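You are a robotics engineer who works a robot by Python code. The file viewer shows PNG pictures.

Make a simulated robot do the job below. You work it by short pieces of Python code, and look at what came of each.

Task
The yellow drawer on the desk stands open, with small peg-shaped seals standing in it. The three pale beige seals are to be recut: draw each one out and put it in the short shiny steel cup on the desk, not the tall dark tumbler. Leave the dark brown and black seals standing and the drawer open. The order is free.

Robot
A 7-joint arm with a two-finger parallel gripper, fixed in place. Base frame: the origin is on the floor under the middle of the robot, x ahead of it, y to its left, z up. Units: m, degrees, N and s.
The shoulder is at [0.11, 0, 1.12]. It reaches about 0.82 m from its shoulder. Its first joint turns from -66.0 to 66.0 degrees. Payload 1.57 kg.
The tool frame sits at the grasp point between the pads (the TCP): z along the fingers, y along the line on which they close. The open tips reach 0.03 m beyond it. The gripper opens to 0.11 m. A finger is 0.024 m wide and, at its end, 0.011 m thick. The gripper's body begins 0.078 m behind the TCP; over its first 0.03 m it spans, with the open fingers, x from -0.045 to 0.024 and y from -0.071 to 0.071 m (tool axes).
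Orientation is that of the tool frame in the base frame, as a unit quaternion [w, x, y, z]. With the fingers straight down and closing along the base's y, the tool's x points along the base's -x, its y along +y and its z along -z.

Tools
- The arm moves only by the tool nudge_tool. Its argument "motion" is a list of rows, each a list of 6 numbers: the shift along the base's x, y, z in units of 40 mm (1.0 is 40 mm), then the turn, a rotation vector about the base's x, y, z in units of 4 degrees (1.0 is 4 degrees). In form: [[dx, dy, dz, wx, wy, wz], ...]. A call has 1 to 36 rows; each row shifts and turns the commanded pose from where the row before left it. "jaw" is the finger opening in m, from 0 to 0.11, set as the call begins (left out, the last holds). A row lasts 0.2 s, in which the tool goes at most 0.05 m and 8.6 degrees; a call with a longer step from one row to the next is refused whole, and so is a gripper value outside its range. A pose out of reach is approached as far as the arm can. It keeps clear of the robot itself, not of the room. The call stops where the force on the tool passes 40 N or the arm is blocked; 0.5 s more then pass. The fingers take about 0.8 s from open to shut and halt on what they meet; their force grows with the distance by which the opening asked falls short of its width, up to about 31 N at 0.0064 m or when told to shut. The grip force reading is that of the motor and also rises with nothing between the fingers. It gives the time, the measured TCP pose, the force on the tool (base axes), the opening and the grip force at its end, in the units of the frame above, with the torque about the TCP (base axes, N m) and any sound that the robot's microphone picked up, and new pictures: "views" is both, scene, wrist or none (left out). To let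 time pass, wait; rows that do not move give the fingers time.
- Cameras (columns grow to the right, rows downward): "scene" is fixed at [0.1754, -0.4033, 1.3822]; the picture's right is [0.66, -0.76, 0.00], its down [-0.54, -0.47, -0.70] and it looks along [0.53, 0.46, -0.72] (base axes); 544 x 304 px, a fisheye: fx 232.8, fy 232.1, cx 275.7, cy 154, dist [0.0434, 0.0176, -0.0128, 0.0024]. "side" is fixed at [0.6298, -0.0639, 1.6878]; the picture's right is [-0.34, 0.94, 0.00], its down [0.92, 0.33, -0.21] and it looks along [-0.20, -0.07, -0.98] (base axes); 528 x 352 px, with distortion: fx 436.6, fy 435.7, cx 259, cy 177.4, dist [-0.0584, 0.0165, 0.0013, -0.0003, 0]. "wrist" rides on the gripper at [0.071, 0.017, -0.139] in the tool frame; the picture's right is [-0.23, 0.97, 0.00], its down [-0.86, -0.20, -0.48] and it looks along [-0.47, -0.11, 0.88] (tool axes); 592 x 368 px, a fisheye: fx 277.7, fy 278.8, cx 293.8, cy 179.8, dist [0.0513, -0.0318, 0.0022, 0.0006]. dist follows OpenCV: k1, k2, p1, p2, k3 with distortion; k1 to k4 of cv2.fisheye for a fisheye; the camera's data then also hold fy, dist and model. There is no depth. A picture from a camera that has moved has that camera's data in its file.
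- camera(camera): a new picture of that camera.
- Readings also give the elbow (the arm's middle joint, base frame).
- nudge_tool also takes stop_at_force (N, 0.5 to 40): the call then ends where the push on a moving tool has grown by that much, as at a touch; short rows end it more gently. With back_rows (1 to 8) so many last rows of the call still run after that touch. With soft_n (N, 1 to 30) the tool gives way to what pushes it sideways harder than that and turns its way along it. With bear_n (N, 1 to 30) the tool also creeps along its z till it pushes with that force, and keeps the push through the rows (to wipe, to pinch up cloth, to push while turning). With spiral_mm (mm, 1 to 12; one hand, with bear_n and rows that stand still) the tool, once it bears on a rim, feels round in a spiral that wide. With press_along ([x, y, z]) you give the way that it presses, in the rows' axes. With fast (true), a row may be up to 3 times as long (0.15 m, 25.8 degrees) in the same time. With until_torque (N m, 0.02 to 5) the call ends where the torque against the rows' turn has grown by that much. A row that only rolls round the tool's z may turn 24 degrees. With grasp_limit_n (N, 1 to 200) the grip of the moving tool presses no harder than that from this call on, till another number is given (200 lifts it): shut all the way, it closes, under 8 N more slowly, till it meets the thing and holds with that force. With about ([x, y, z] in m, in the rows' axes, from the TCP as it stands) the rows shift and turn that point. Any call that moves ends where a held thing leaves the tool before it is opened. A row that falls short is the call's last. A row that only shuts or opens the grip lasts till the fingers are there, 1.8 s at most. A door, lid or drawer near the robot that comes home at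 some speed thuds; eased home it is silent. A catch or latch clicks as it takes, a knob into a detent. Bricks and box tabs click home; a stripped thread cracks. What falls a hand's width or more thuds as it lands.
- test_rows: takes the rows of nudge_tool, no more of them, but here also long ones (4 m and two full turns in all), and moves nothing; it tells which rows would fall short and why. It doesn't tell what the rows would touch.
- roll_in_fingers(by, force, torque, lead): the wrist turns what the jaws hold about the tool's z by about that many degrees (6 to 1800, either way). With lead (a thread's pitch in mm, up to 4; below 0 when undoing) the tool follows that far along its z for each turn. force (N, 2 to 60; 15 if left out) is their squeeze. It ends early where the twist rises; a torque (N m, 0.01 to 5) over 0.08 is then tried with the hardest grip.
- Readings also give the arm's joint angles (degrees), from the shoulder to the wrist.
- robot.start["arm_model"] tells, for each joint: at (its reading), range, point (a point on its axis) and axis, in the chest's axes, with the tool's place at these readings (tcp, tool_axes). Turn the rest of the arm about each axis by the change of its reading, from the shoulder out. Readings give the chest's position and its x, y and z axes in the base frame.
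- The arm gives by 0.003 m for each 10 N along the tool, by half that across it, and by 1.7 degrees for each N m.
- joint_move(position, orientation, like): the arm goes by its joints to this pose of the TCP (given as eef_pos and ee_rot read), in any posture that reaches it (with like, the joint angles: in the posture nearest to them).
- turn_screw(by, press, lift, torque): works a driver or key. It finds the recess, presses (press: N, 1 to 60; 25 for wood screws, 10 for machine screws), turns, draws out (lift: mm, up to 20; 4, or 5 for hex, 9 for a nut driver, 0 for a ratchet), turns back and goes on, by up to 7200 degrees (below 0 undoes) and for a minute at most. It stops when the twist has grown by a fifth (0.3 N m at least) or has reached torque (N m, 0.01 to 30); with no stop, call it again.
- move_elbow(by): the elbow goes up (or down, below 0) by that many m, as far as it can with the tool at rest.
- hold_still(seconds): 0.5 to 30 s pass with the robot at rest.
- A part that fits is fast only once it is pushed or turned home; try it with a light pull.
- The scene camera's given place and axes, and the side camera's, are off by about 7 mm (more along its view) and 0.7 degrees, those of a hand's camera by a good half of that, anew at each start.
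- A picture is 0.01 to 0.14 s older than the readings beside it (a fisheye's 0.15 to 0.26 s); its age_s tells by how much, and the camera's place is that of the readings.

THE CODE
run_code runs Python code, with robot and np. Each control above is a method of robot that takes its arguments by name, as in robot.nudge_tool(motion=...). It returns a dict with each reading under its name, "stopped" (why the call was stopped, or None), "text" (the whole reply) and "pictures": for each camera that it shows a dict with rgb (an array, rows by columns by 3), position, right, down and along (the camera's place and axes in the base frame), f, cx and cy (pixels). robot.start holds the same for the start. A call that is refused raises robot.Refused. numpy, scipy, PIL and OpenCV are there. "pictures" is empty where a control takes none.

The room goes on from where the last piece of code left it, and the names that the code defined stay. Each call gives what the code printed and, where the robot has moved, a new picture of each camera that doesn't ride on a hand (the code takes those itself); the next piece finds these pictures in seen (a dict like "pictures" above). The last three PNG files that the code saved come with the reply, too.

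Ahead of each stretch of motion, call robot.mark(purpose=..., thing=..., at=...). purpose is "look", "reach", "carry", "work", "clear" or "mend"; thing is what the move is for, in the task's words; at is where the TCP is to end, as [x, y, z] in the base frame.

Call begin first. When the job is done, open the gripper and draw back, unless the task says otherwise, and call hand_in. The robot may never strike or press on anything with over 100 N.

Request:
begin()

```text
The code runs in /workdir/runs/start0.
t: 0.0
eef_pos: [0.4025, 0.1042, 1.0403]
ee_rot: [-0.001, 0.0, 1.0, 0.001]
ft_force: [0.0, 0.5, 0.5]
ft_torque: [0.03, -0.01, -0.03]
gripper_width: 0.11
gripper_force: 0.0
joint angles: [-27.3, 16.0, 0.9, 120.5, -0.4, 43.5, 28.4]
elbow: [0.2162, 0.053, 1.4376]
chest position: [0.11, -0.0007, 1.1194]
chest axes: [[1.0, 0.0002, 0.0], [-0.0002, 1.0, 0.0], [0.0, 0.0, 1.0]]
at 0 s; pictures: scene, side
```

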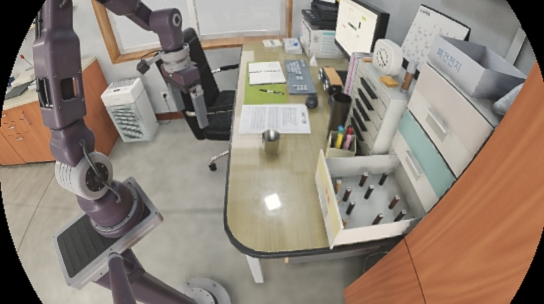

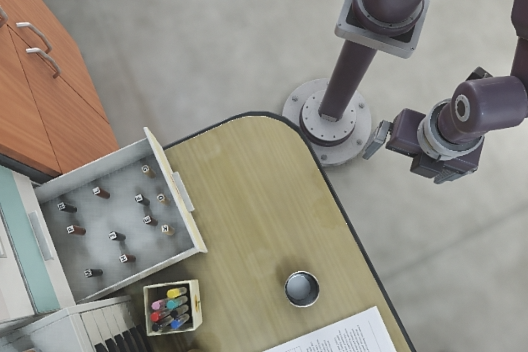

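```python
from PIL import Image
import cv2
print(robot.start.keys())
print(robot.start['arm_model'])
P={}
for c in ['scene','side','wrist']:
    r=robot.camera(camera=c)
    p=r['pictures'][c]; P[c]=p
    print(c,{k:v for k,v in p.items() if k!='rgb'})
def crop(p,box,s,name):
    im=Image.fromarray(p['rgb'] if isinstance(p,dict) else p).crop(box)
    im=im.resize((im.width*s,im.height*s),Image.BICUBIC); im.save(name)
crop(P['side'],(20,110,240,330),5,'a.png')
crop(P['scene'],(240,110,440,260),6,'b.png')
crop(P['wrist'],(0,0,592,368),2,'c.png')
```

```text
dict_keys(['stopped', 'text', 't', 'eef_pos', 'ee_rot', 'ft_force', 'ft_torque', 'gripper_width', 'gripper_force', 'joint angles', 'elbow', 'chest position', 'chest axes', 'pictures', 'arm_model'])
{'at': [-27.28, 16.0, 0.94, 120.51, -0.36, 43.48, 28.44], 'range': [[-64.0, 64.0], [-84.0, 118.0], [-147.0, 147.0], [2.0, 147.0], [-164.0, 164.0], [-115.0, 115.0], [-172.0, 172.0]], 'point': [[0.0, 0.0, -0.114], [0.0, 0.0, 0.0], [0.0247, 0.0127, 0.097], [0.1052, 0.0548, 0.316], [0.1696, 0.0895, 0.2779], [0.2919, 0.103, 0.1577], [0.2919, 0.1031, 0.0937]], 'axis': [[0.0, 0.0, -1.0], [-0.4584, 0.8887, 0.0], [0.2449, 0.1263, 0.9613], [-0.4724, 0.8814, 0.0045], [0.605, 0.328, -0.7255], [-0.4764, 0.8792, 0.0002], [0.0001, 0.0003, -1.0]], 'slides': [False, False, False, False, False, False, False], 'tcp': [0.292, 0.1031, -0.0793], 'tool_axes': [[-1.0, -0.0002, -0.0001], [-0.0002, 1.0, 0.0003], [0.0001, 0.0003, -1.0]]}
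scene {'position': array([ 0.1754, -0.4033,  1.3822]), 'right': array([ 0.6555, -0.7552,  0.    ]), 'down': array([-0.5404, -0.469 , -0.6985]), 'along': array([ 0.5275,  0.4579, -0.7156]), 'f': 232.8, 'cx': 275.7, 'cy': 154.0, 'fy': 232.1, 'dist': array([ 0.0434,  0.0176, -0.0128,  0.0024]), 'model': 'fisheye', 'age_s': 0.237}
side {'position': array([ 0.6298, -0.0639,  1.6878]), 'right': array([-0.3357,  0.942 ,  0.    ]), 'down': array([ 0.9212,  0.3283, -0.2086]), 'along': array([-0.1965, -0.07  , -0.978 ]), 'f': 436.6, 'cx': 259.0, 'cy': 177.4, 'fy': 435.7, 'dist': array([-0.0584,  0.0165,  0.0013, -0.0003,  0.    ]), 'model': 'radial', 'age_s': 0.103}
wrist {'position': array([0.3311, 0.1199, 1.1796]), 'right': array([0.2267, 0.9739, 0.0013]), 'down': array([ 0.8551, -0.1996,  0.4786]), 'along': array([ 0.4664, -0.1074, -0.8781]), 'f': 277.7, 'cx': 293.8, 'cy': 179.8, 'fy': 278.8, 'dist': array([ 0.0513, -0.0318,  0.0022,  0.0006]), 'model': 'fisheye', 'age_s': 0.243}
at 0 s; pictures: a.png, b.png, c.png
```

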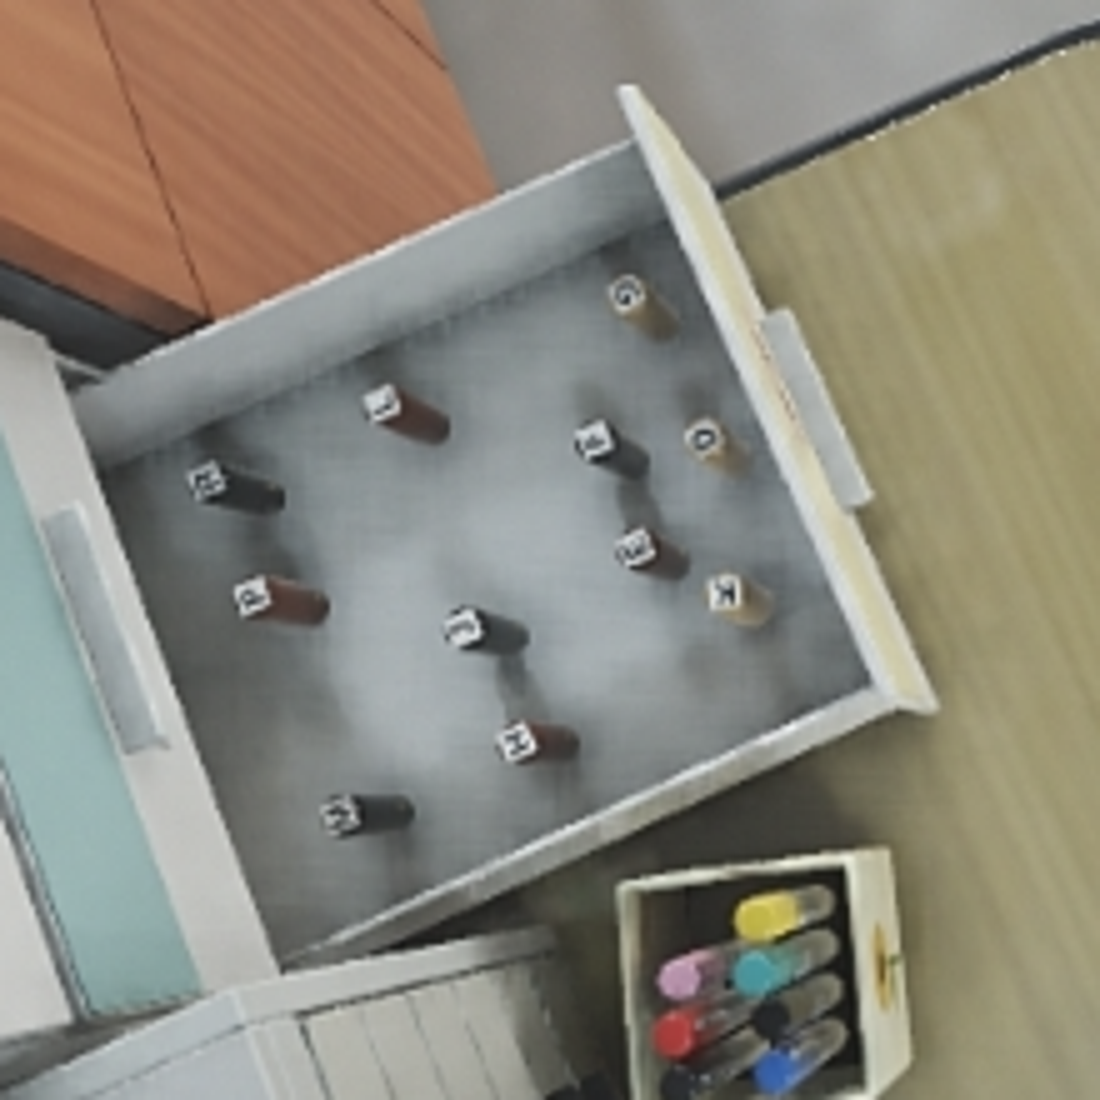

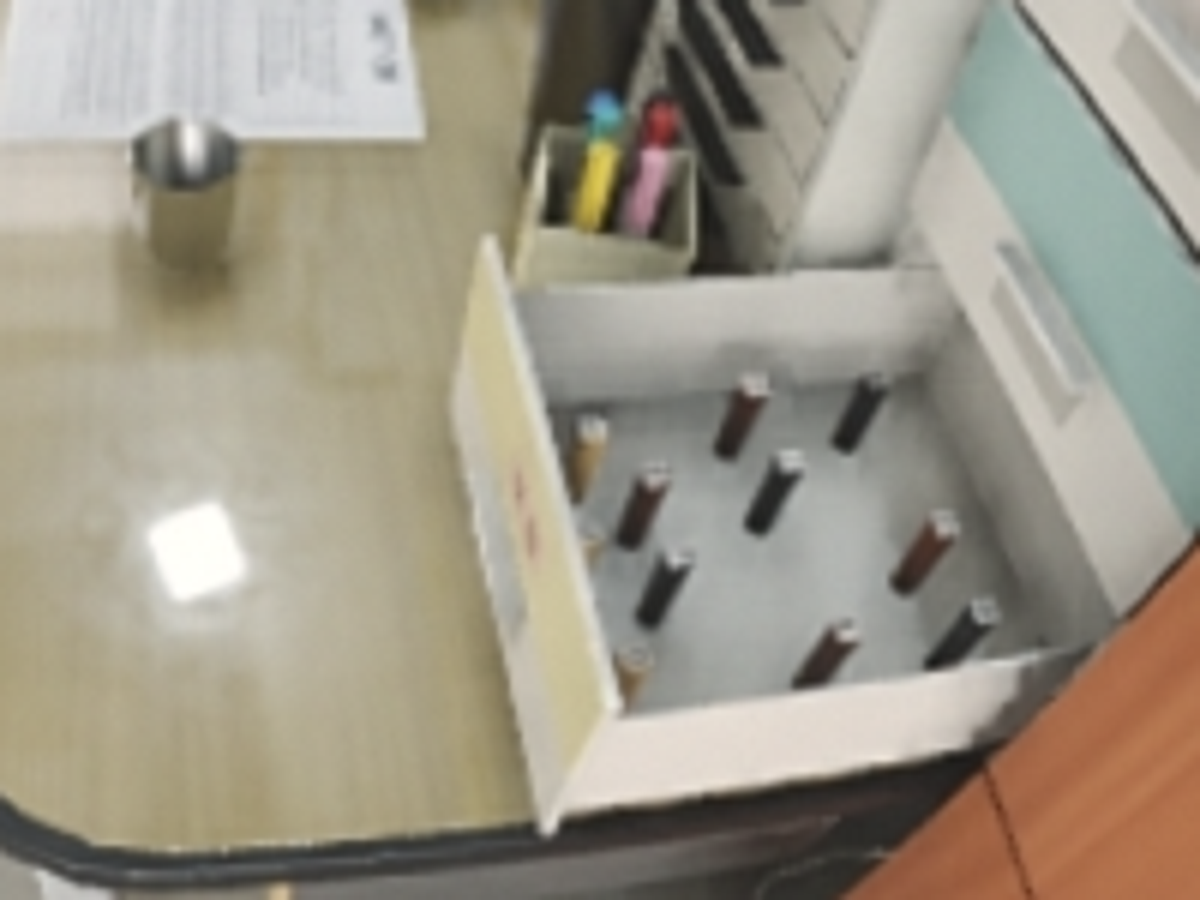

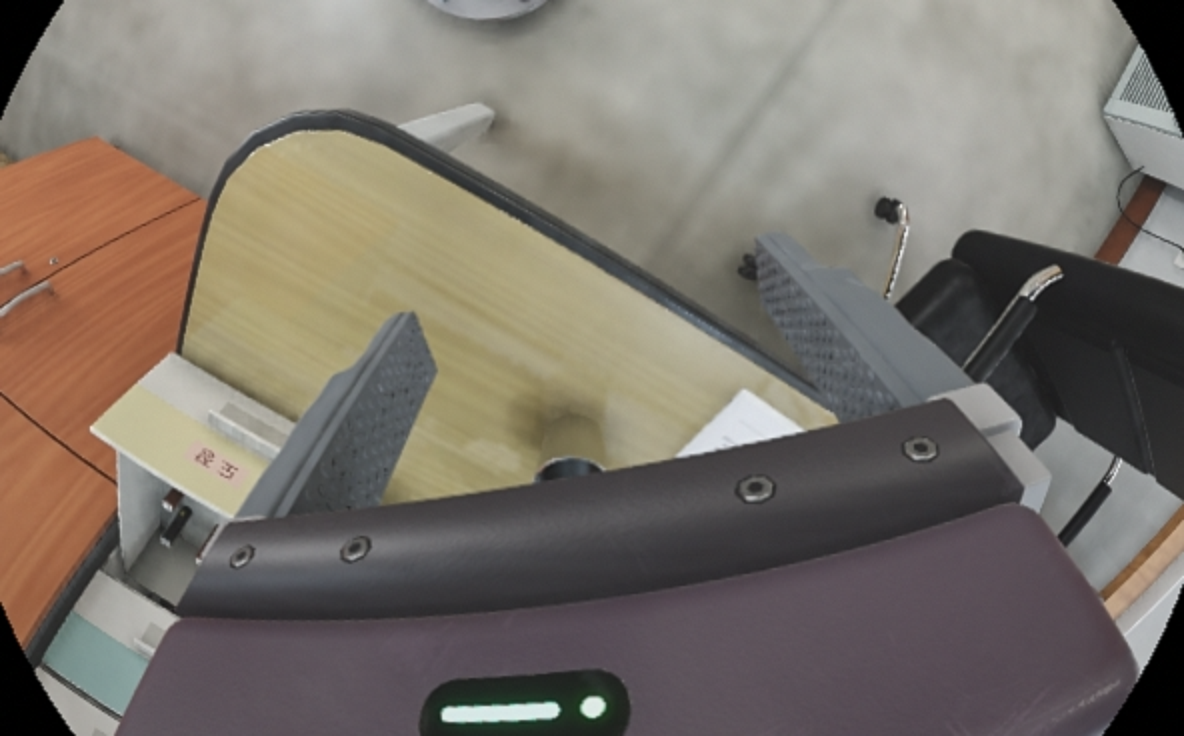

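```python
from scipy.spatial.transform import Rotation as Rot
np.set_printoptions(precision=4,suppress=True,linewidth=160)
def Kof(p): return np.array([[p['f'],0,p['cx']],[0,p.get('fy',p['f']),p['cy']],[0,0,1.]])
def Rof(p): return np.stack([p['right'],p['down'],p['along']],1)
def ray(p,uv):
    pt=np.array(uv,float).reshape(1,1,2)
    if p['model']=='fisheye': n=cv2.fisheye.undistortPoints(pt,Kof(p),np.array(p['dist'],float))
    else: n=cv2.undistortPoints(pt,Kof(p),np.array(p['dist'],float))
    d=Rof(p)@np.array([n[0,0,0],n[0,0,1],1.]); return np.array(p['position']),d/np.linalg.norm(d)
def proj(p,X):
    X=np.atleast_2d(np.array(X,float)); c=(X-p['position'])@Rof(p)
    if p['model']=='fisheye': u,_=cv2.fisheye.projectPoints(c.reshape(-1,1,3),np.zeros(3),np.zeros(3),Kof(p),np.array(p['dist'],float))
    else: u,_=cv2.projectPoints(c.reshape(-1,1,3),np.zeros(3),np.zeros(3),Kof(p),np.array(p['dist'],float))
    return u.reshape(-1,2)
def tri(*obs):
    A=np.zeros((3,3));b=np.zeros(3);rs=[ray(p,uv) for p,uv in obs]
    for o,d in rs:
        M=np.eye(3)-np.outer(d,d);A+=M;b+=M@o
    X=np.linalg.solve(A,b)
    return X,[round(float(np.linalg.norm(np.cross(X-o,d))),4) for o,d in rs]
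def onz(p,uv,z):
    o,d=ray(p,uv); return o+d*(z-o[2])/d[2]
A=lambda x,y:(20+(x+.5)/5-.5,110+(y+.5)/5-.5)
B=lambda x,y:(240+(x+.5)/6-.5,110+(y+.5)/6-.5)
C=lambda x,y:((x+.5)/2-.5,(y+.5)/2-.5)
pts={'G':((627,294),(634,657)),'Q':((704,440),(590,540)),'K':((724,592),(591,426)),
'blkF':((594,441),(680,560)),'brnB':((634,549),(655,474)),'blkE':((463,629),(791,461)),'brnH':((516,744),(755,383)),'blkW':((339,816),(876,383)),
'brnL':((381,404),(846,632)),'blkR':((207,481),(984,610)),'brnP':((252,597),(944,521)),
'frontTL':((625,88),(612,712)),'frontTR':((934,709),(489,237)),
'b_blkF':((640,466),(647,621)),'b_brnB':((678,568),(627,542)),'b_blkE':((518,637),(756,527)),'b_brnP':((318,607),(903,586)),'b_H':((568,741),(726,453))}
for k,(a,b) in pts.items():
    print(k,*tri((P['side'],A(*a)),(P['scene'],B(*b))))
print('cup',*tri((P['side'],(302,288.5)),(P['scene'],B(186,153))))
print('corner w',*tri((P['side'],A(625,88)),(P['scene'],B(612,712)),(P['wrist'],C(91,429))))
crop(P['side'],(260,250,340,330),10,'a.png')
crop(P['scene'],(310,150,400,250),10,'b.png')
crop(P['side'],(120,120,220,270),8,'c.png')
```

```text
G [ 0.5183 -0.3517  0.8293] [0.0025, 0.0025]
Q [ 0.5632 -0.3007  0.8245] [0.0028, 0.0028]
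K [ 0.6169 -0.2673  0.8338] [0.0021, 0.0021]
blkF [ 0.5788 -0.3419  0.8277] [0.0031, 0.0031]
brnB [ 0.6132 -0.3079  0.8318] [0.0022, 0.0022]
blkE [ 0.6655 -0.3603  0.8321] [0.0031, 0.0031]
brnH [ 0.6992 -0.322   0.8339] [0.0027, 0.0027]
blkW [ 0.7484 -0.3772  0.8304] [0.0023, 0.0023]
brnL [ 0.5936 -0.4284  0.8291] [0.0024, 0.0024]
blkR [ 0.6464 -0.482   0.8318] [0.0033, 0.0033]
brnP [ 0.6823 -0.444   0.8335] [0.0028, 0.0028]
frontTL [ 0.4519 -0.3631  0.8929] [0.0027, 0.0027]
frontTR [ 0.6355 -0.1727  0.8933] [0.01, 0.01]
b_blkF [ 0.5789 -0.3393  0.7667] [0.0041, 0.0041]
b_brnB [ 0.6137 -0.3064  0.7682] [0.0036, 0.0036]
b_blkE [ 0.6637 -0.3587  0.7727] [0.0045, 0.0045]
b_brnP [ 0.6809 -0.4439  0.7734] [0.0045, 0.0045]
b_H [ 0.6963 -0.3216  0.7748] [0.0046, 0.0046]
cup [0.6359 0.023  0.8367] [0.0019, 0.0019]
corner w [ 0.4529 -0.363   0.8886] [0.0032, 0.0033, 0.002]
at 0 s; pictures: a.png, b.png, c.png
```

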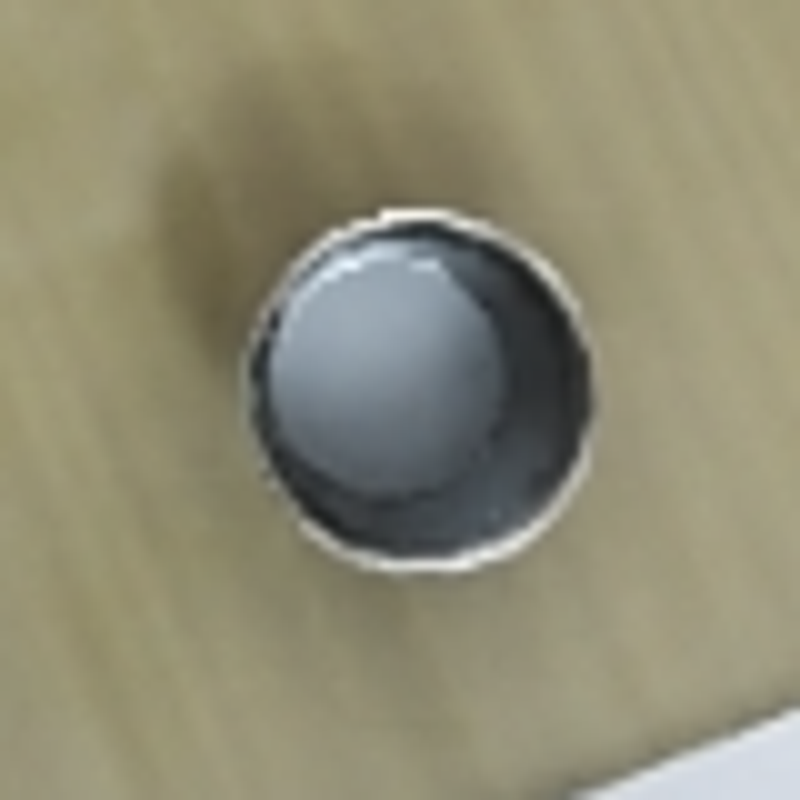

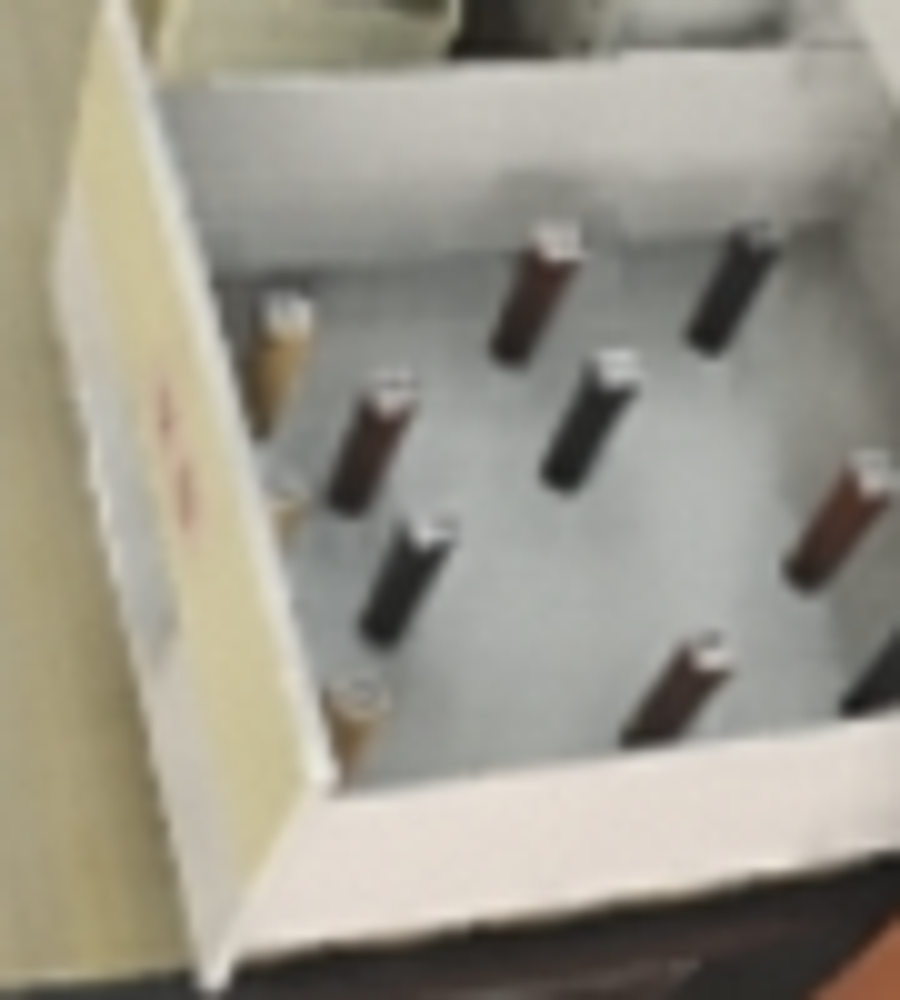

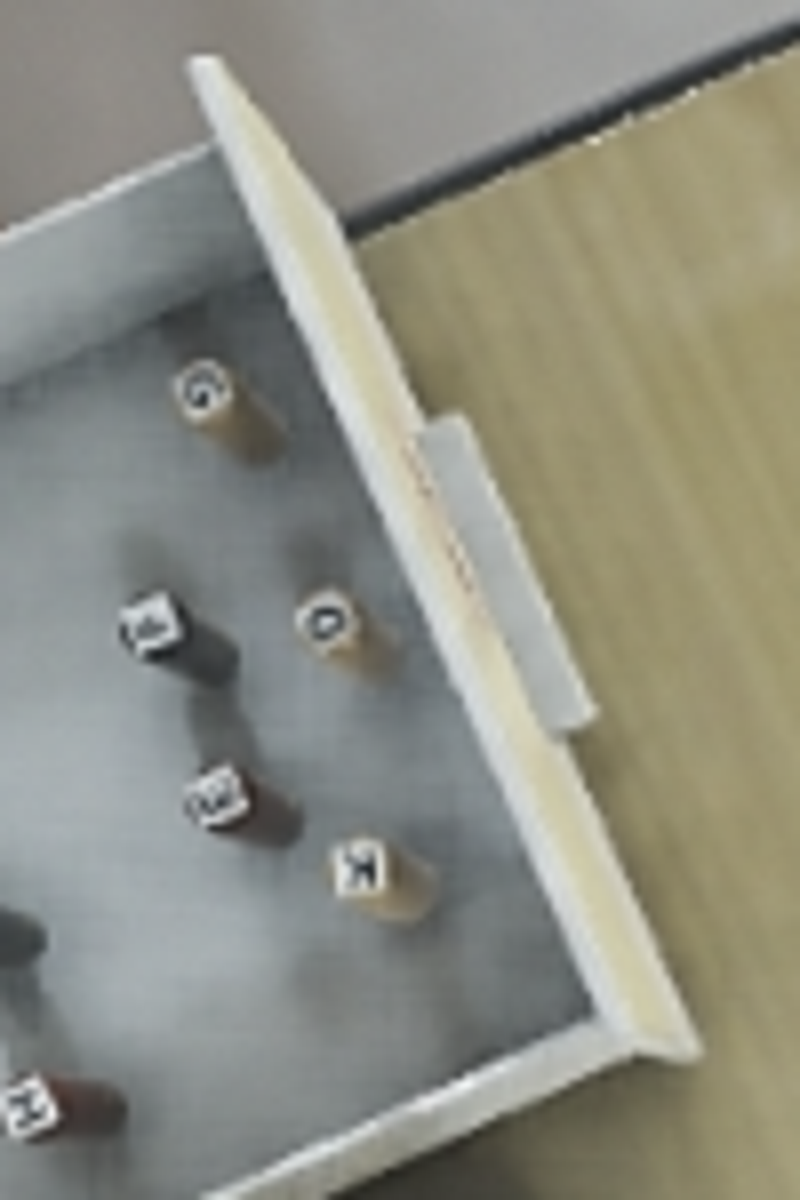

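```python
print('frontTR',*tri((P['side'],A(897,703)),(P['scene'],B(489,237))))
print('frontBR',*tri((P['side'],A(934,709)),(P['scene'],B(455,410))))
print('frontBL',*tri((P['side'],A(712,192)),(P['scene'],B(545,830)),(P['wrist'],C(174,353))))
print('cup bottom',*tri((P['side'],(298.3,286.5)),(P['scene'],B(187,243))))
for uv in [(284,288.5),(319.5,288.5),(301.7,270.5),(301.7,306.7)]: print(onz(P['side'],uv,0.837))
crop(P['scene'],(130,0,240,140),8,'a.png')
crop(P['side'],(350,60,528,200),6,'b.png')
crop(P['scene'],(250,115,295,165),16,'c.png')
tcp=np.array(robot.start['eef_pos'])
for s in (-1,1):
    X=tcp+[0,s*0.0605,-0.03]
    print(proj(P['scene'],X),proj(P['side'],X),proj(P['wrist'],X)*2)
```

```text
frontTR [ 0.6348 -0.1799  0.8981] [0.0037, 0.0037]
frontBR [ 0.6319 -0.1827  0.764 ] [0.0027, 0.0027]
frontBL [ 0.4543 -0.3593  0.7497] [0.0039, 0.0065, 0.0033]
cup bottom [0.6349 0.0225 0.7622] [0.0016, 0.0016]
[ 0.6461 -0.0077  0.837 ]
[0.6237 0.0558 0.837 ]
[0.6031 0.0132 0.837 ]
[0.6667 0.0346 0.837 ]
[[203.6812 126.3781]] [[369.3921 157.1367]] [[421.8332 345.9897]]
[[180.6671 110.246 ]] [[441.3196 181.8604]] [[767.4851 271.9787]]
at 0 s; pictures: a.png, b.png, c.png
```

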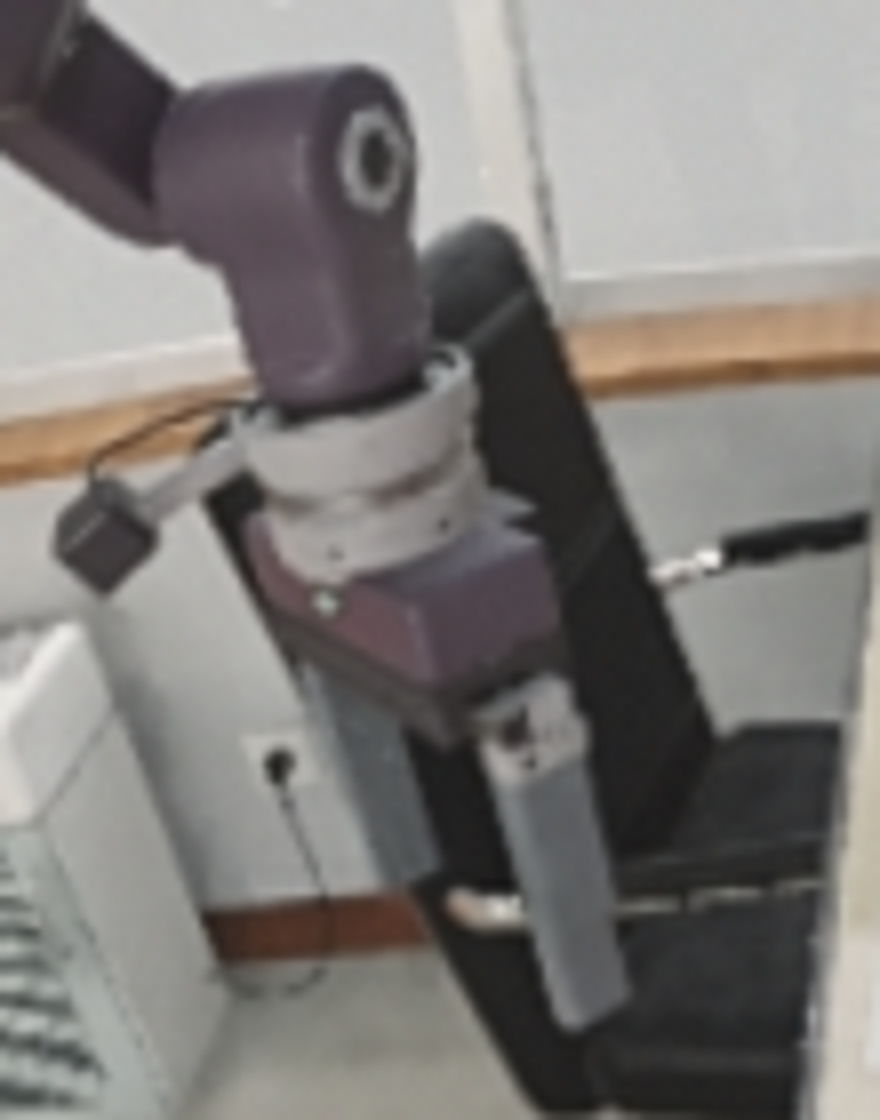

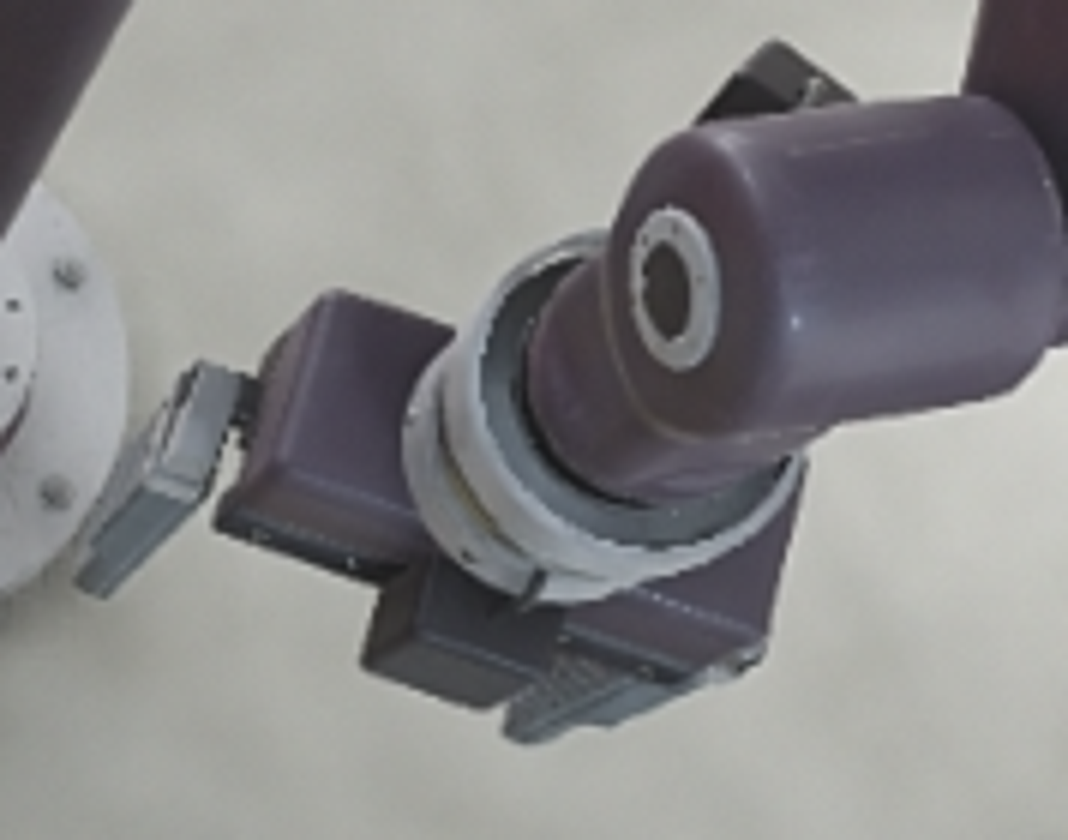

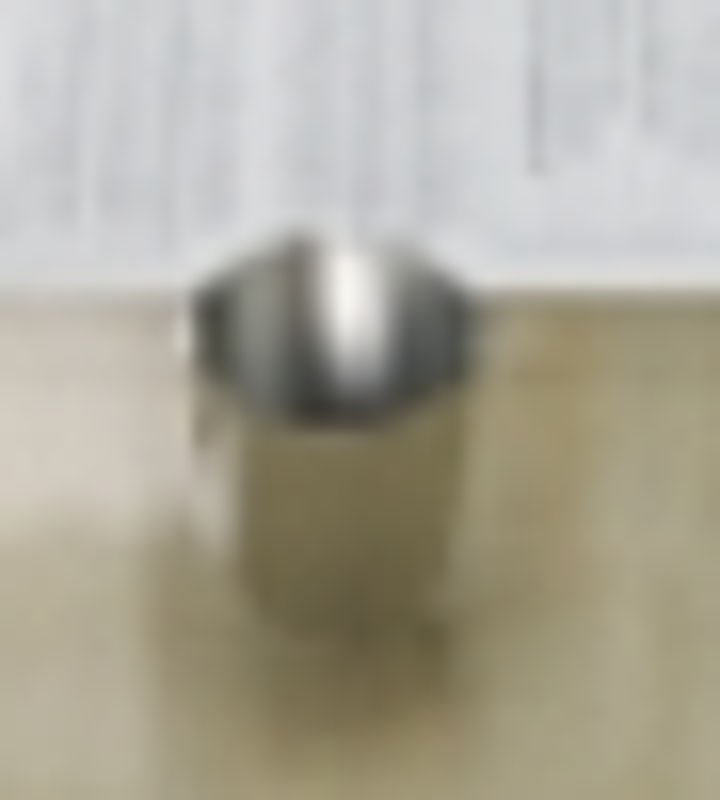

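```python
def q2R(q): return Rot.from_quat([q[1],q[2],q[3],q[0]])
R0=Rot.from_matrix(np.diag([-1.,1,-1]))
def Ryaw(d): return Rot.from_euler('z',d,degrees=True)*R0
last=robot.start
def rows_path(pts,Rgoal=None,vmax=0.04,start=None,Rstart=None,blend=0.03,nmin=3,rot_span=(0,1)):
    p0=np.array(last['eef_pos'] if start is None else start,float)
    Rs=q2R(last['ee_rot']) if Rstart is None else Rstart
    W=[p0]+[np.array(p,float) for p in pts]
    D=[W[0]]
    for i in range(1,len(W)-1):
        a,b,c=W[i-1],W[i],W[i+1]
        bl=blend[i-1] if hasattr(blend,'__len__') else blend
        la,lc=np.linalg.norm(a-b),np.linalg.norm(c-b)
        s=b+(a-b)/la*min(bl,la*(1 if i==1 else .5)); e=b+(c-b)/lc*min(bl,lc*(1 if i==len(W)-2 else .5))
        for t in np.linspace(0,1,15): D.append((1-t)**2*s+2*t*(1-t)*b+t*t*e)
    D.append(W[-1]); D=np.array(D)
    S=np.r_[0,np.cumsum(np.linalg.norm(np.diff(D,axis=0),axis=1))]; L=S[-1]
    rv=np.zeros(3) if Rgoal is None else (Rgoal*Rs.inv()).as_rotvec(degrees=True)
    n=nmin
    while True:
        k=np.arange(n); w=np.minimum(1,np.minimum(k+.6,n-k-.4)/3.); w/=w.sum()
        f=np.r_[0,np.cumsum(w)]
        g=np.clip((f-rot_span[0])/(rot_span[1]-rot_span[0]),0,1)
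        if w.max()*L<=vmax and np.diff(g).max()*np.linalg.norm(rv)<=7.5: break
        n+=1
    X=np.stack([np.interp(f*L,S,D[:,j]) for j in range(3)],1)
    return np.c_[np.diff(X,axis=0)/0.04,np.outer(np.diff(g),rv)/4].tolist(),X
def show(r):
    print({k:r[k] for k in ['stopped','t','eef_pos','ee_rot','ft_force','ft_torque','gripper_width','gripper_force','joint angles']})
    for l in r['text'].split('\n'):
        if 'sound' in l.lower() or 'hear' in l.lower(): print(l)
def go(rows,**kw):
    global last
    last=robot.nudge_tool(motion=rows,**kw); show(last); return last
goal=[0.617,-0.267,0.945]
rows,X=rows_path([[0.60,-0.238,1.0],goal],Ryaw(-45),blend=0.06)
print(len(rows)); print(robot.test_rows(motion=rows)['text'])
robot.mark(purpose='reach',thing='first pale beige seal',at=goal)
r=go(rows,jaw=0.042)
W1=robot.camera(camera='wrist')['pictures']['wrist']
crop(W1,(0,0,592,368),2,'a.png')
```

```text
15
every row is in reach
{'stopped': None, 't': 3.6, 'eef_pos': [0.6172, -0.268, 0.9453], 'ee_rot': [0.001, 0.384, 0.924, 0.002], 'ft_force': [0.1, -1.1, -0.2], 'ft_torque': [0.04, 0.04, -0.01], 'gripper_width': 0.0424, 'gripper_force': 0.0, 'joint angles': [23.1, 71.5, -1.2, 29.0, 1.4, 79.4, 21.4]}
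at 4 s; pictures: scene, side, a.png
```

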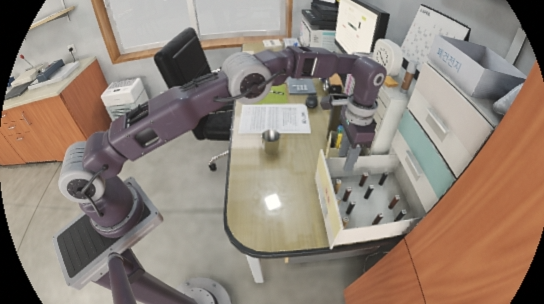

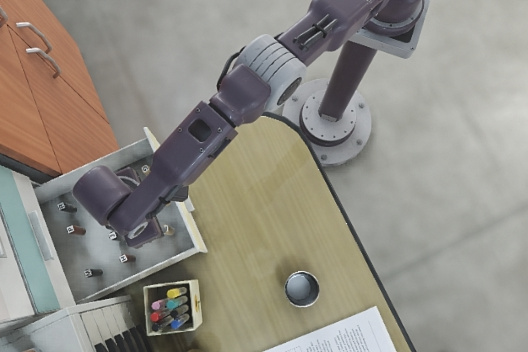

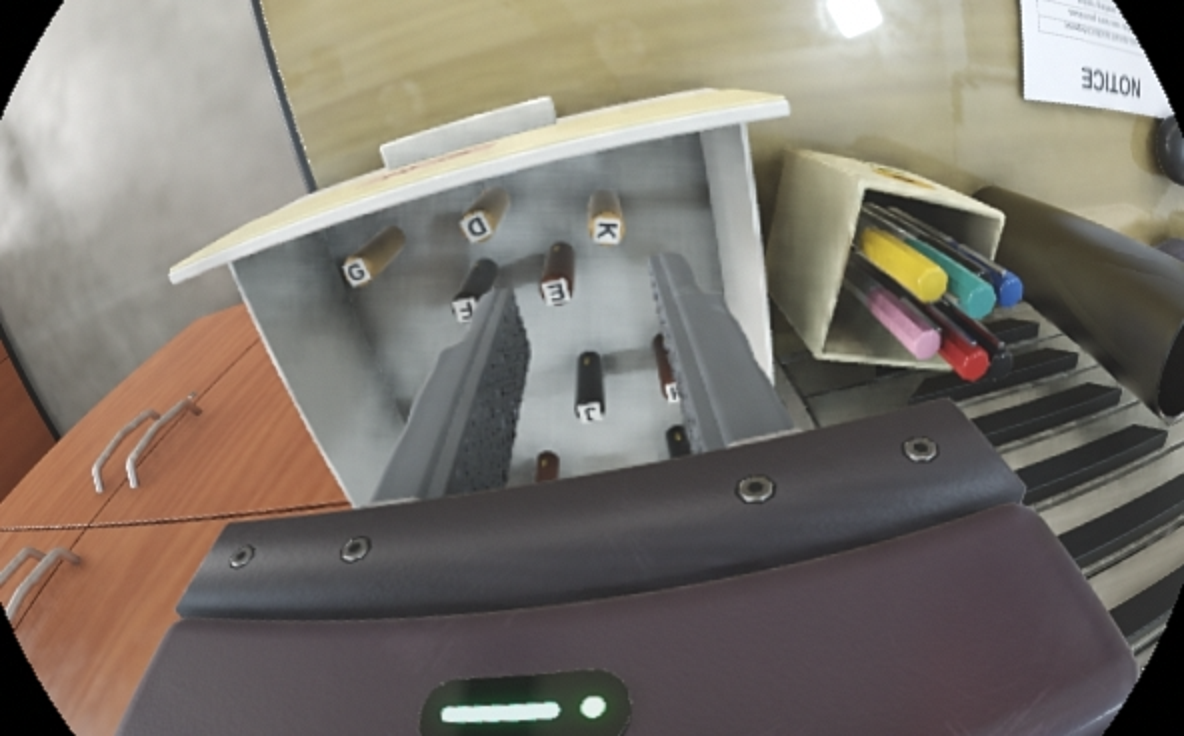

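```python
W1=robot.camera(camera='wrist')['pictures']['wrist']
print({k:v for k,v in W1.items() if k!='rgb'})
crop(W1,(160,80,380,220),6,'a.png')
S1=seen['scene']
crop(S1,(320,100,400,210),9,'b.png')
```

```text
{'position': array([ 0.5795, -0.2065,  1.0855]), 'right': array([0.8493, 0.528 , 0.0027]), 'down': array([ 0.4633, -0.7476,  0.4757]), 'along': array([ 0.2532, -0.4028, -0.8796]), 'f': 277.7, 'cx': 293.8, 'cy': 179.8, 'fy': 278.8, 'dist': array([ 0.0513, -0.0318,  0.0022,  0.0006]), 'model': 'fisheye', 'age_s': 0.228}
at 4 s; pictures: a.png, b.png
```

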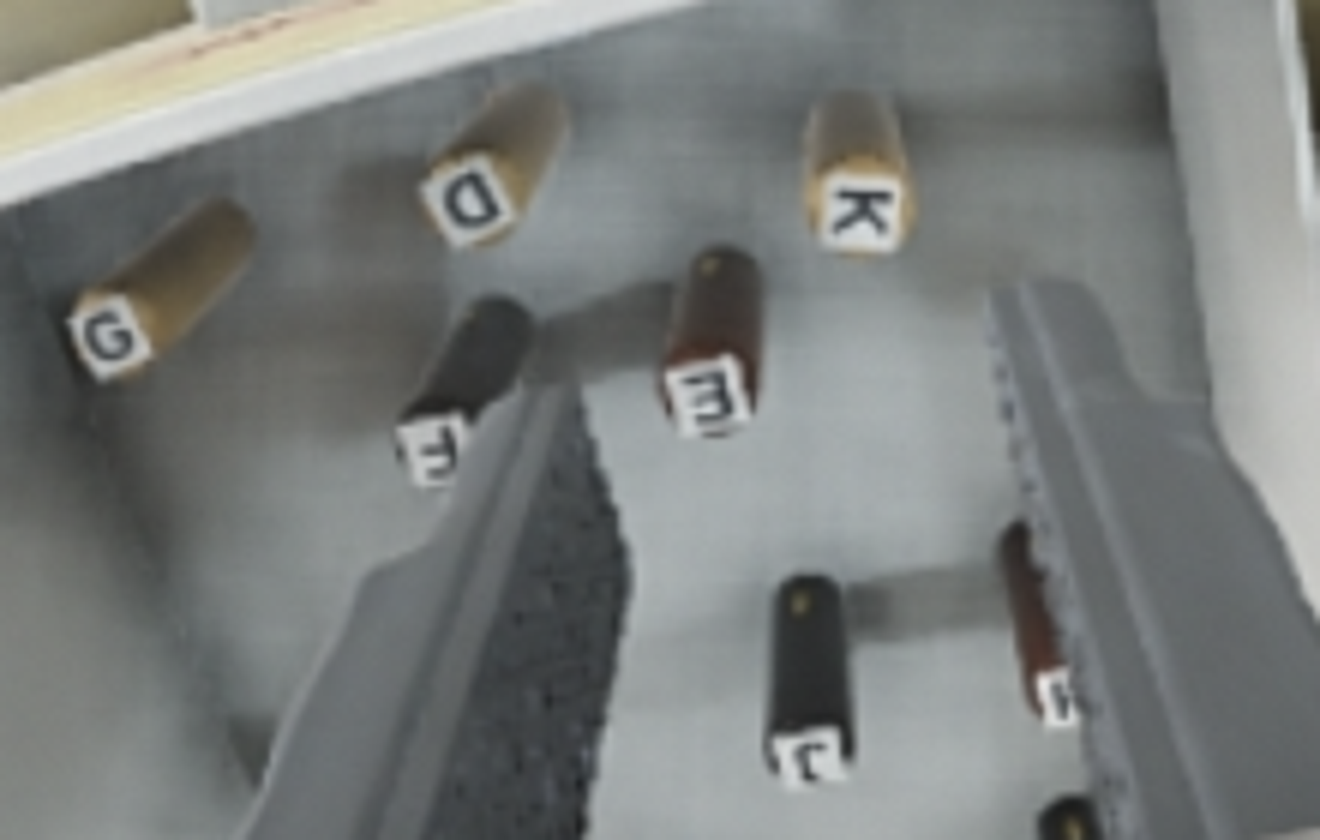

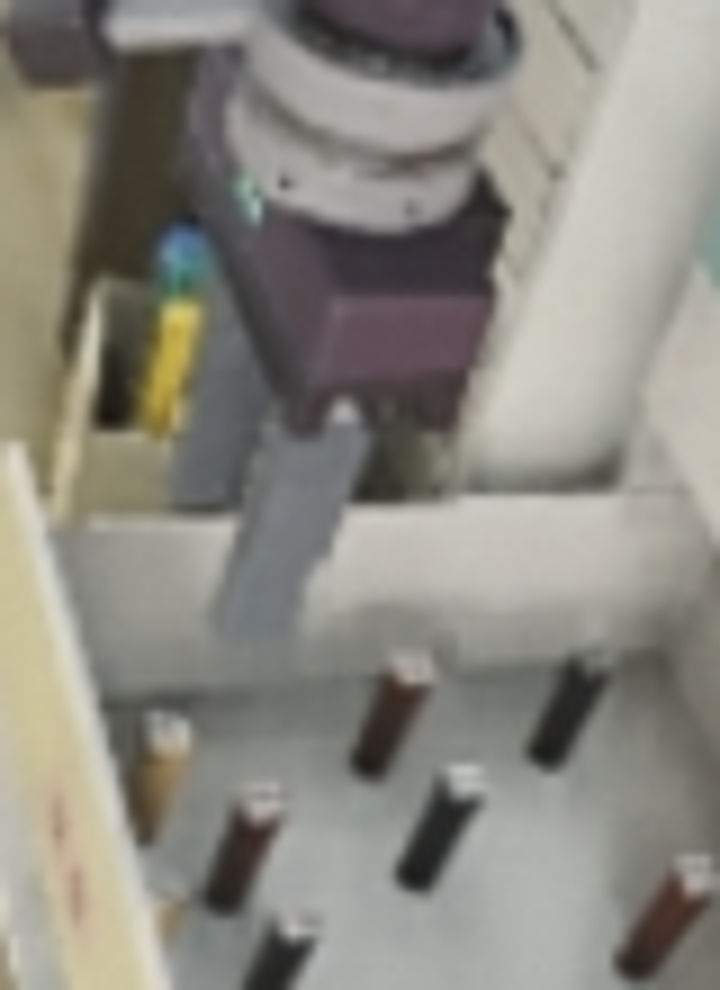

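```python
from scipy.optimize import least_squares
def Z(x0,y0,s): return lambda x,y:(x0+(x+.5)/s-.5,y0+(y+.5)/s-.5)
D=Z(160,80,6)
W0=P['wrist']; W0['tcp']=np.array(robot.start['eef_pos']); W1['tcp']=np.array(last['eef_pos'])
Rt0=np.array(robot.start['arm_model']['tool_axes']).T
Rct=q2R(robot.start['ee_rot']).as_matrix().T@Rof(W0)
def Rtool(w): return Rof(w)@Rct.T
for w in (W0,W1): print(Rtool(w).T@(w['position']-w['tcp']))
def adj(p,e,hand=False):
    R=Rof(p); q=dict(p); q['position']=p['position']+R@e[:3]
    R2=R@Rot.from_rotvec(e[3:]).as_matrix(); q['right'],q['down'],q['along']=R2.T; return q
obs=[]
wl={'G':(108,338),'Q':(468,202),'K':(861,212),'blkF':(434,451),'brnB':(708,396),'blkE':(811,756)}
for k,(a,b) in pts.items():
    if k.startswith('b_') or k=='frontTR': continue
    obs.append((k,'side',P['side'],A(*a),.4))
    if k!='Q': obs.append((k,'scene',P['scene'],B(*b),.5))
for k,a in wl.items(): obs.append((k,'wrist',W1,D(*a),.5))
obs+=[('frontTL','wrist',W0,C(91,429),1.5),('frontTL','wrist',W1,C(171,276),1),('frontTR','wrist',W1,C(787,108),1),('frontTR','scene',P['scene'],B(489,237),.7),('frontTR','side',P['side'],A(897,707),1.2),
 ('cup','side',P['side'],(301.7,288.5),.4),('cup','scene',P['scene'],Z(250,115,16)(330,333),.5)]
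known=[('wrist',W1,D(578,380),[.012,-.0212,.03],W1,2),('wrist',W1,D(632,560),[-.012,-.0212,.03],W1,2),('wrist',W1,D(990,288),[.012,.0212,.03],W1,2),
('wrist',W0,C(414,312),[.012,-.055,.03],W0,2),('wrist',W0,C(437,370),[-.012,-.055,.03],W0,2),('wrist',W0,C(755,238),[.012,.055,.03],W0,2),
('side',P['side'],Z(350,60,6)(90,590),[0.012,-.0605,.03],W0,1.2),('side',P['side'],Z(350,60,6)(520,742),[0.012,.0605,.03],W0,1.2),
('scene',P['scene'],Z(130,0,8)(602,1017),[0,-.066,.03],W0,1),('scene',P['scene'],Z(320,100,9)(255,640),[0,-.032,.03],W1,1)]
ci={'scene':0,'side':1,'wrist':2}
def BA():
    names=sorted({o[0] for o in obs})
    x0=np.r_[np.zeros(18),np.concatenate([tri(*[(o[2],o[3]) for o in obs if o[0]==n])[0] for n in names])]
    def res(x):
        E=x[:18].reshape(3,6); X=dict(zip(names,x[18:].reshape(-1,3))); r=[]
        for k,c,p,uv,s in obs: r+=list((proj(adj(p,E[ci[c]]),X[k])[0]-uv)/s)
        for c,p,uv,t,w,s in known: r+=list((proj(adj(p,E[ci[c]]),w['tcp']+Rtool(w)@np.array(t))[0]-uv)/s)
        sg=np.array([.004,.004,.007,.007,.007,.007])
        return np.r_[r,E[0]/sg,E[1]/sg,E[2]/sg/.55]
    s=least_squares(res,x0,x_scale=.001)
    cov=np.sqrt(np.diag(np.linalg.inv(s.jac.T@s.jac)))
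    E=s.x[:18].reshape(3,6); X=dict(zip(names,s.x[18:].reshape(-1,3)))
    print('cost',s.cost);print(E)
    for i,n in enumerate(names): print(n,X[n],cov[18+3*i:21+3*i])
    print(s.fun[2*len(obs):-18].reshape(-1,2).round(1).tolist())
    return E,X
E,XX=BA()
w=adj(W1,E[2])
for k in 'GQK': print(k,onz(W1,D(*wl[k]),XX[k][2]))
print('dia K',np.linalg.norm(onz(w,D(805,208),XX['K'][2])-onz(w,D(917,208),XX['K'][2])))
def overlay(p,box,s,name,curves):
    im=np.array(Image.fromarray(p['rgb']).crop(box).resize(((box[2]-box[0])*s,(box[3]-box[1])*s),Image.BICUBIC))
    for c in curves:
        u=(proj(p,c)+.5-np.array(box[:2]))*s-.5
        cv2.polylines(im,[u.round().astype(np.int32)],False,(255,0,0),1)
    Image.fromarray(im).save(name)
def circ(c,r,z=None):
    t=np.linspace(0,2*np.pi,40); return np.c_[c[0]+r*np.cos(t),c[1]+r*np.sin(t),np.full(40,c[2] if z is None else z)]
overlay(w,(160,80,380,220),6,'a.png',[circ(XX[k],.008,z) for k in wl for z in (None,0.765)])
```

```text
[ 0.0717  0.016  -0.1391]
[ 0.0708  0.0174 -0.1398]
cost 51.09229493201782
[[ 0.0016  0.0004 -0.0011 -0.0025 -0.0096 -0.0029]
 [ 0.0008 -0.0077 -0.0187 -0.0113  0.0032 -0.0262]
 [ 0.0001  0.0004  0.0036  0.0016 -0.0009 -0.0059]]
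G [ 0.5242 -0.351   0.8162] [0.0009 0.0014 0.0029]
K [ 0.6248 -0.2628  0.8214] [0.0009 0.001  0.0034]
Q [ 0.5699 -0.2957  0.8185] [0.001  0.0046 0.0147]
blkE [ 0.676  -0.3578  0.8159] [0.0012 0.0016 0.0031]
blkF [ 0.5857 -0.3398  0.8148] [0.0008 0.0015 0.0031]
blkR [ 0.6598 -0.4837  0.8144] [0.0014 0.0023 0.0038]
blkW [ 0.7634 -0.3743  0.8126] [0.0017 0.0019 0.004 ]
brnB [ 0.6212 -0.3045  0.8178] [0.0009 0.0013 0.0033]
brnH [ 0.7105 -0.3177  0.8179] [0.0014 0.0015 0.0037]
brnL [ 0.6038 -0.4292  0.8138] [0.0012 0.0019 0.0036]
brnP [ 0.6961 -0.4441  0.8162] [0.0015 0.0021 0.0038]
cup [0.6364 0.0371 0.8239] [0.0014 0.0014 0.0042]
frontTL [ 0.4556 -0.3637  0.8842] [0.001  0.0013 0.0023]
frontTR [ 0.6426 -0.1754  0.8855] [0.0015 0.0011 0.0041]
[[0.4, -0.2], [0.7, 0.9], [-1.6, 0.5], [2.1, -0.5], [2.2, 0.3], [-0.6, 0.4], [2.3, -3.6], [0.1, -3.2], [1.9, -0.3], [-0.0, 0.2]]
G [ 0.523  -0.3502  0.8162]
Q [ 0.5695 -0.2947  0.8185]
K [ 0.6254 -0.2619  0.8214]
dia K 0.0179691512246857
at 4 s; pictures: a.png
```

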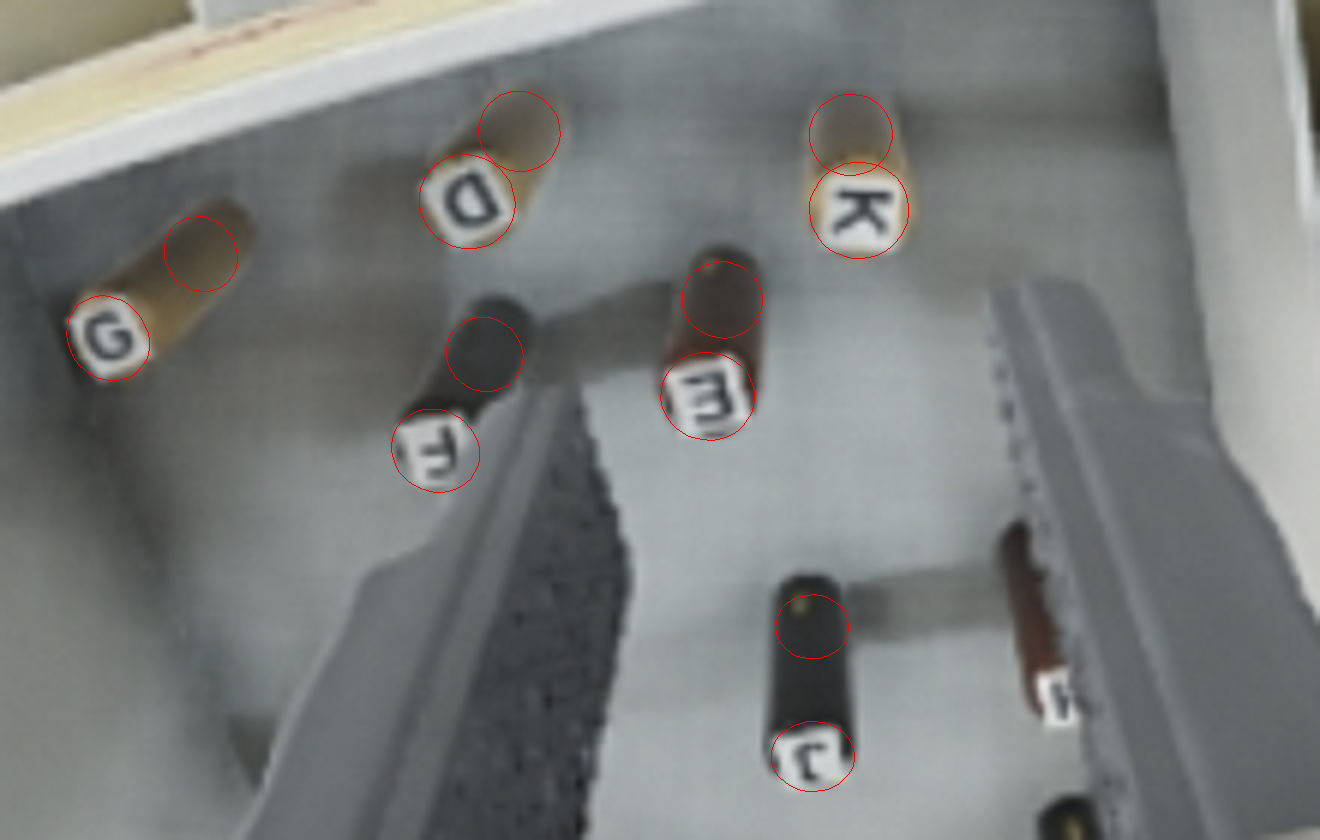

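```python
known[6]=('side',P['side'],Z(350,60,6)(90,590),[-0.012,-.0605,.03],W0,1.2)
known[7]=('side',P['side'],Z(350,60,6)(520,742),[-0.012,.0605,.03],W0,1.2)
E,XX=BA()
w=adj(W1,E[2])
for k in 'GQK': print(k,onz(W1,D(*wl[k]),XX[k][2]))
print('dia K',np.linalg.norm(onz(w,D(805,208),XX['K'][2])-onz(w,D(917,208),XX['K'][2])))
overlay(w,(160,80,380,220),6,'a.png',[circ(XX[k],.008,z) for k in wl for z in (None,0.76)])
```

```text
cost 12.651769081496171
[[-0.0011  0.0004  0.0058 -0.0026 -0.0009  0.003 ]
 [ 0.0007  0.0044 -0.0083 -0.0068  0.0013 -0.0026]
 [ 0.0001 -0.0001  0.0067 -0.0011  0.001   0.0005]]
G [ 0.5259 -0.3503  0.8147] [0.0009 0.0014 0.0029]
K [ 0.6269 -0.264   0.8185] [0.0009 0.001  0.0033]
Q [ 0.5718 -0.2959  0.8167] [0.001  0.0047 0.0148]
blkE [ 0.6766 -0.3588  0.8145] [0.0012 0.0016 0.0031]
blkF [ 0.5871 -0.34    0.813 ] [0.0008 0.0015 0.0031]
blkR [ 0.6572 -0.4833  0.8151] [0.0014 0.0023 0.0038]
blkW [ 0.7618 -0.3769  0.8133] [0.0017 0.0019 0.0039]
brnB [ 0.6228 -0.3055  0.8156] [0.0009 0.0013 0.0033]
brnH [ 0.7109 -0.3201  0.8174] [0.0014 0.0015 0.0036]
brnL [ 0.6031 -0.4287  0.8132] [0.0012 0.0019 0.0036]
brnP [ 0.694  -0.4448  0.8168] [0.0015 0.0021 0.0037]
cup [0.6453 0.0328 0.8195] [0.0014 0.0013 0.0042]
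frontTL [ 0.4575 -0.3615  0.8815] [0.001  0.0013 0.0023]
frontTR [ 0.6449 -0.1766  0.8822] [0.0015 0.0011 0.004 ]
[[-0.4, -0.4], [0.2, 1.0], [-1.8, -0.1], [1.1, -0.4], [1.4, 0.6], [-0.3, -0.4], [0.4, 0.7], [0.0, 0.2], [-0.1, -0.2], [-0.3, -0.1]]
G [ 0.5227 -0.351   0.8147]
Q [ 0.5694 -0.2952  0.8167]
K [ 0.6259 -0.2625  0.8185]
dia K 0.01797920480556805
at 4 s; pictures: a.png
```

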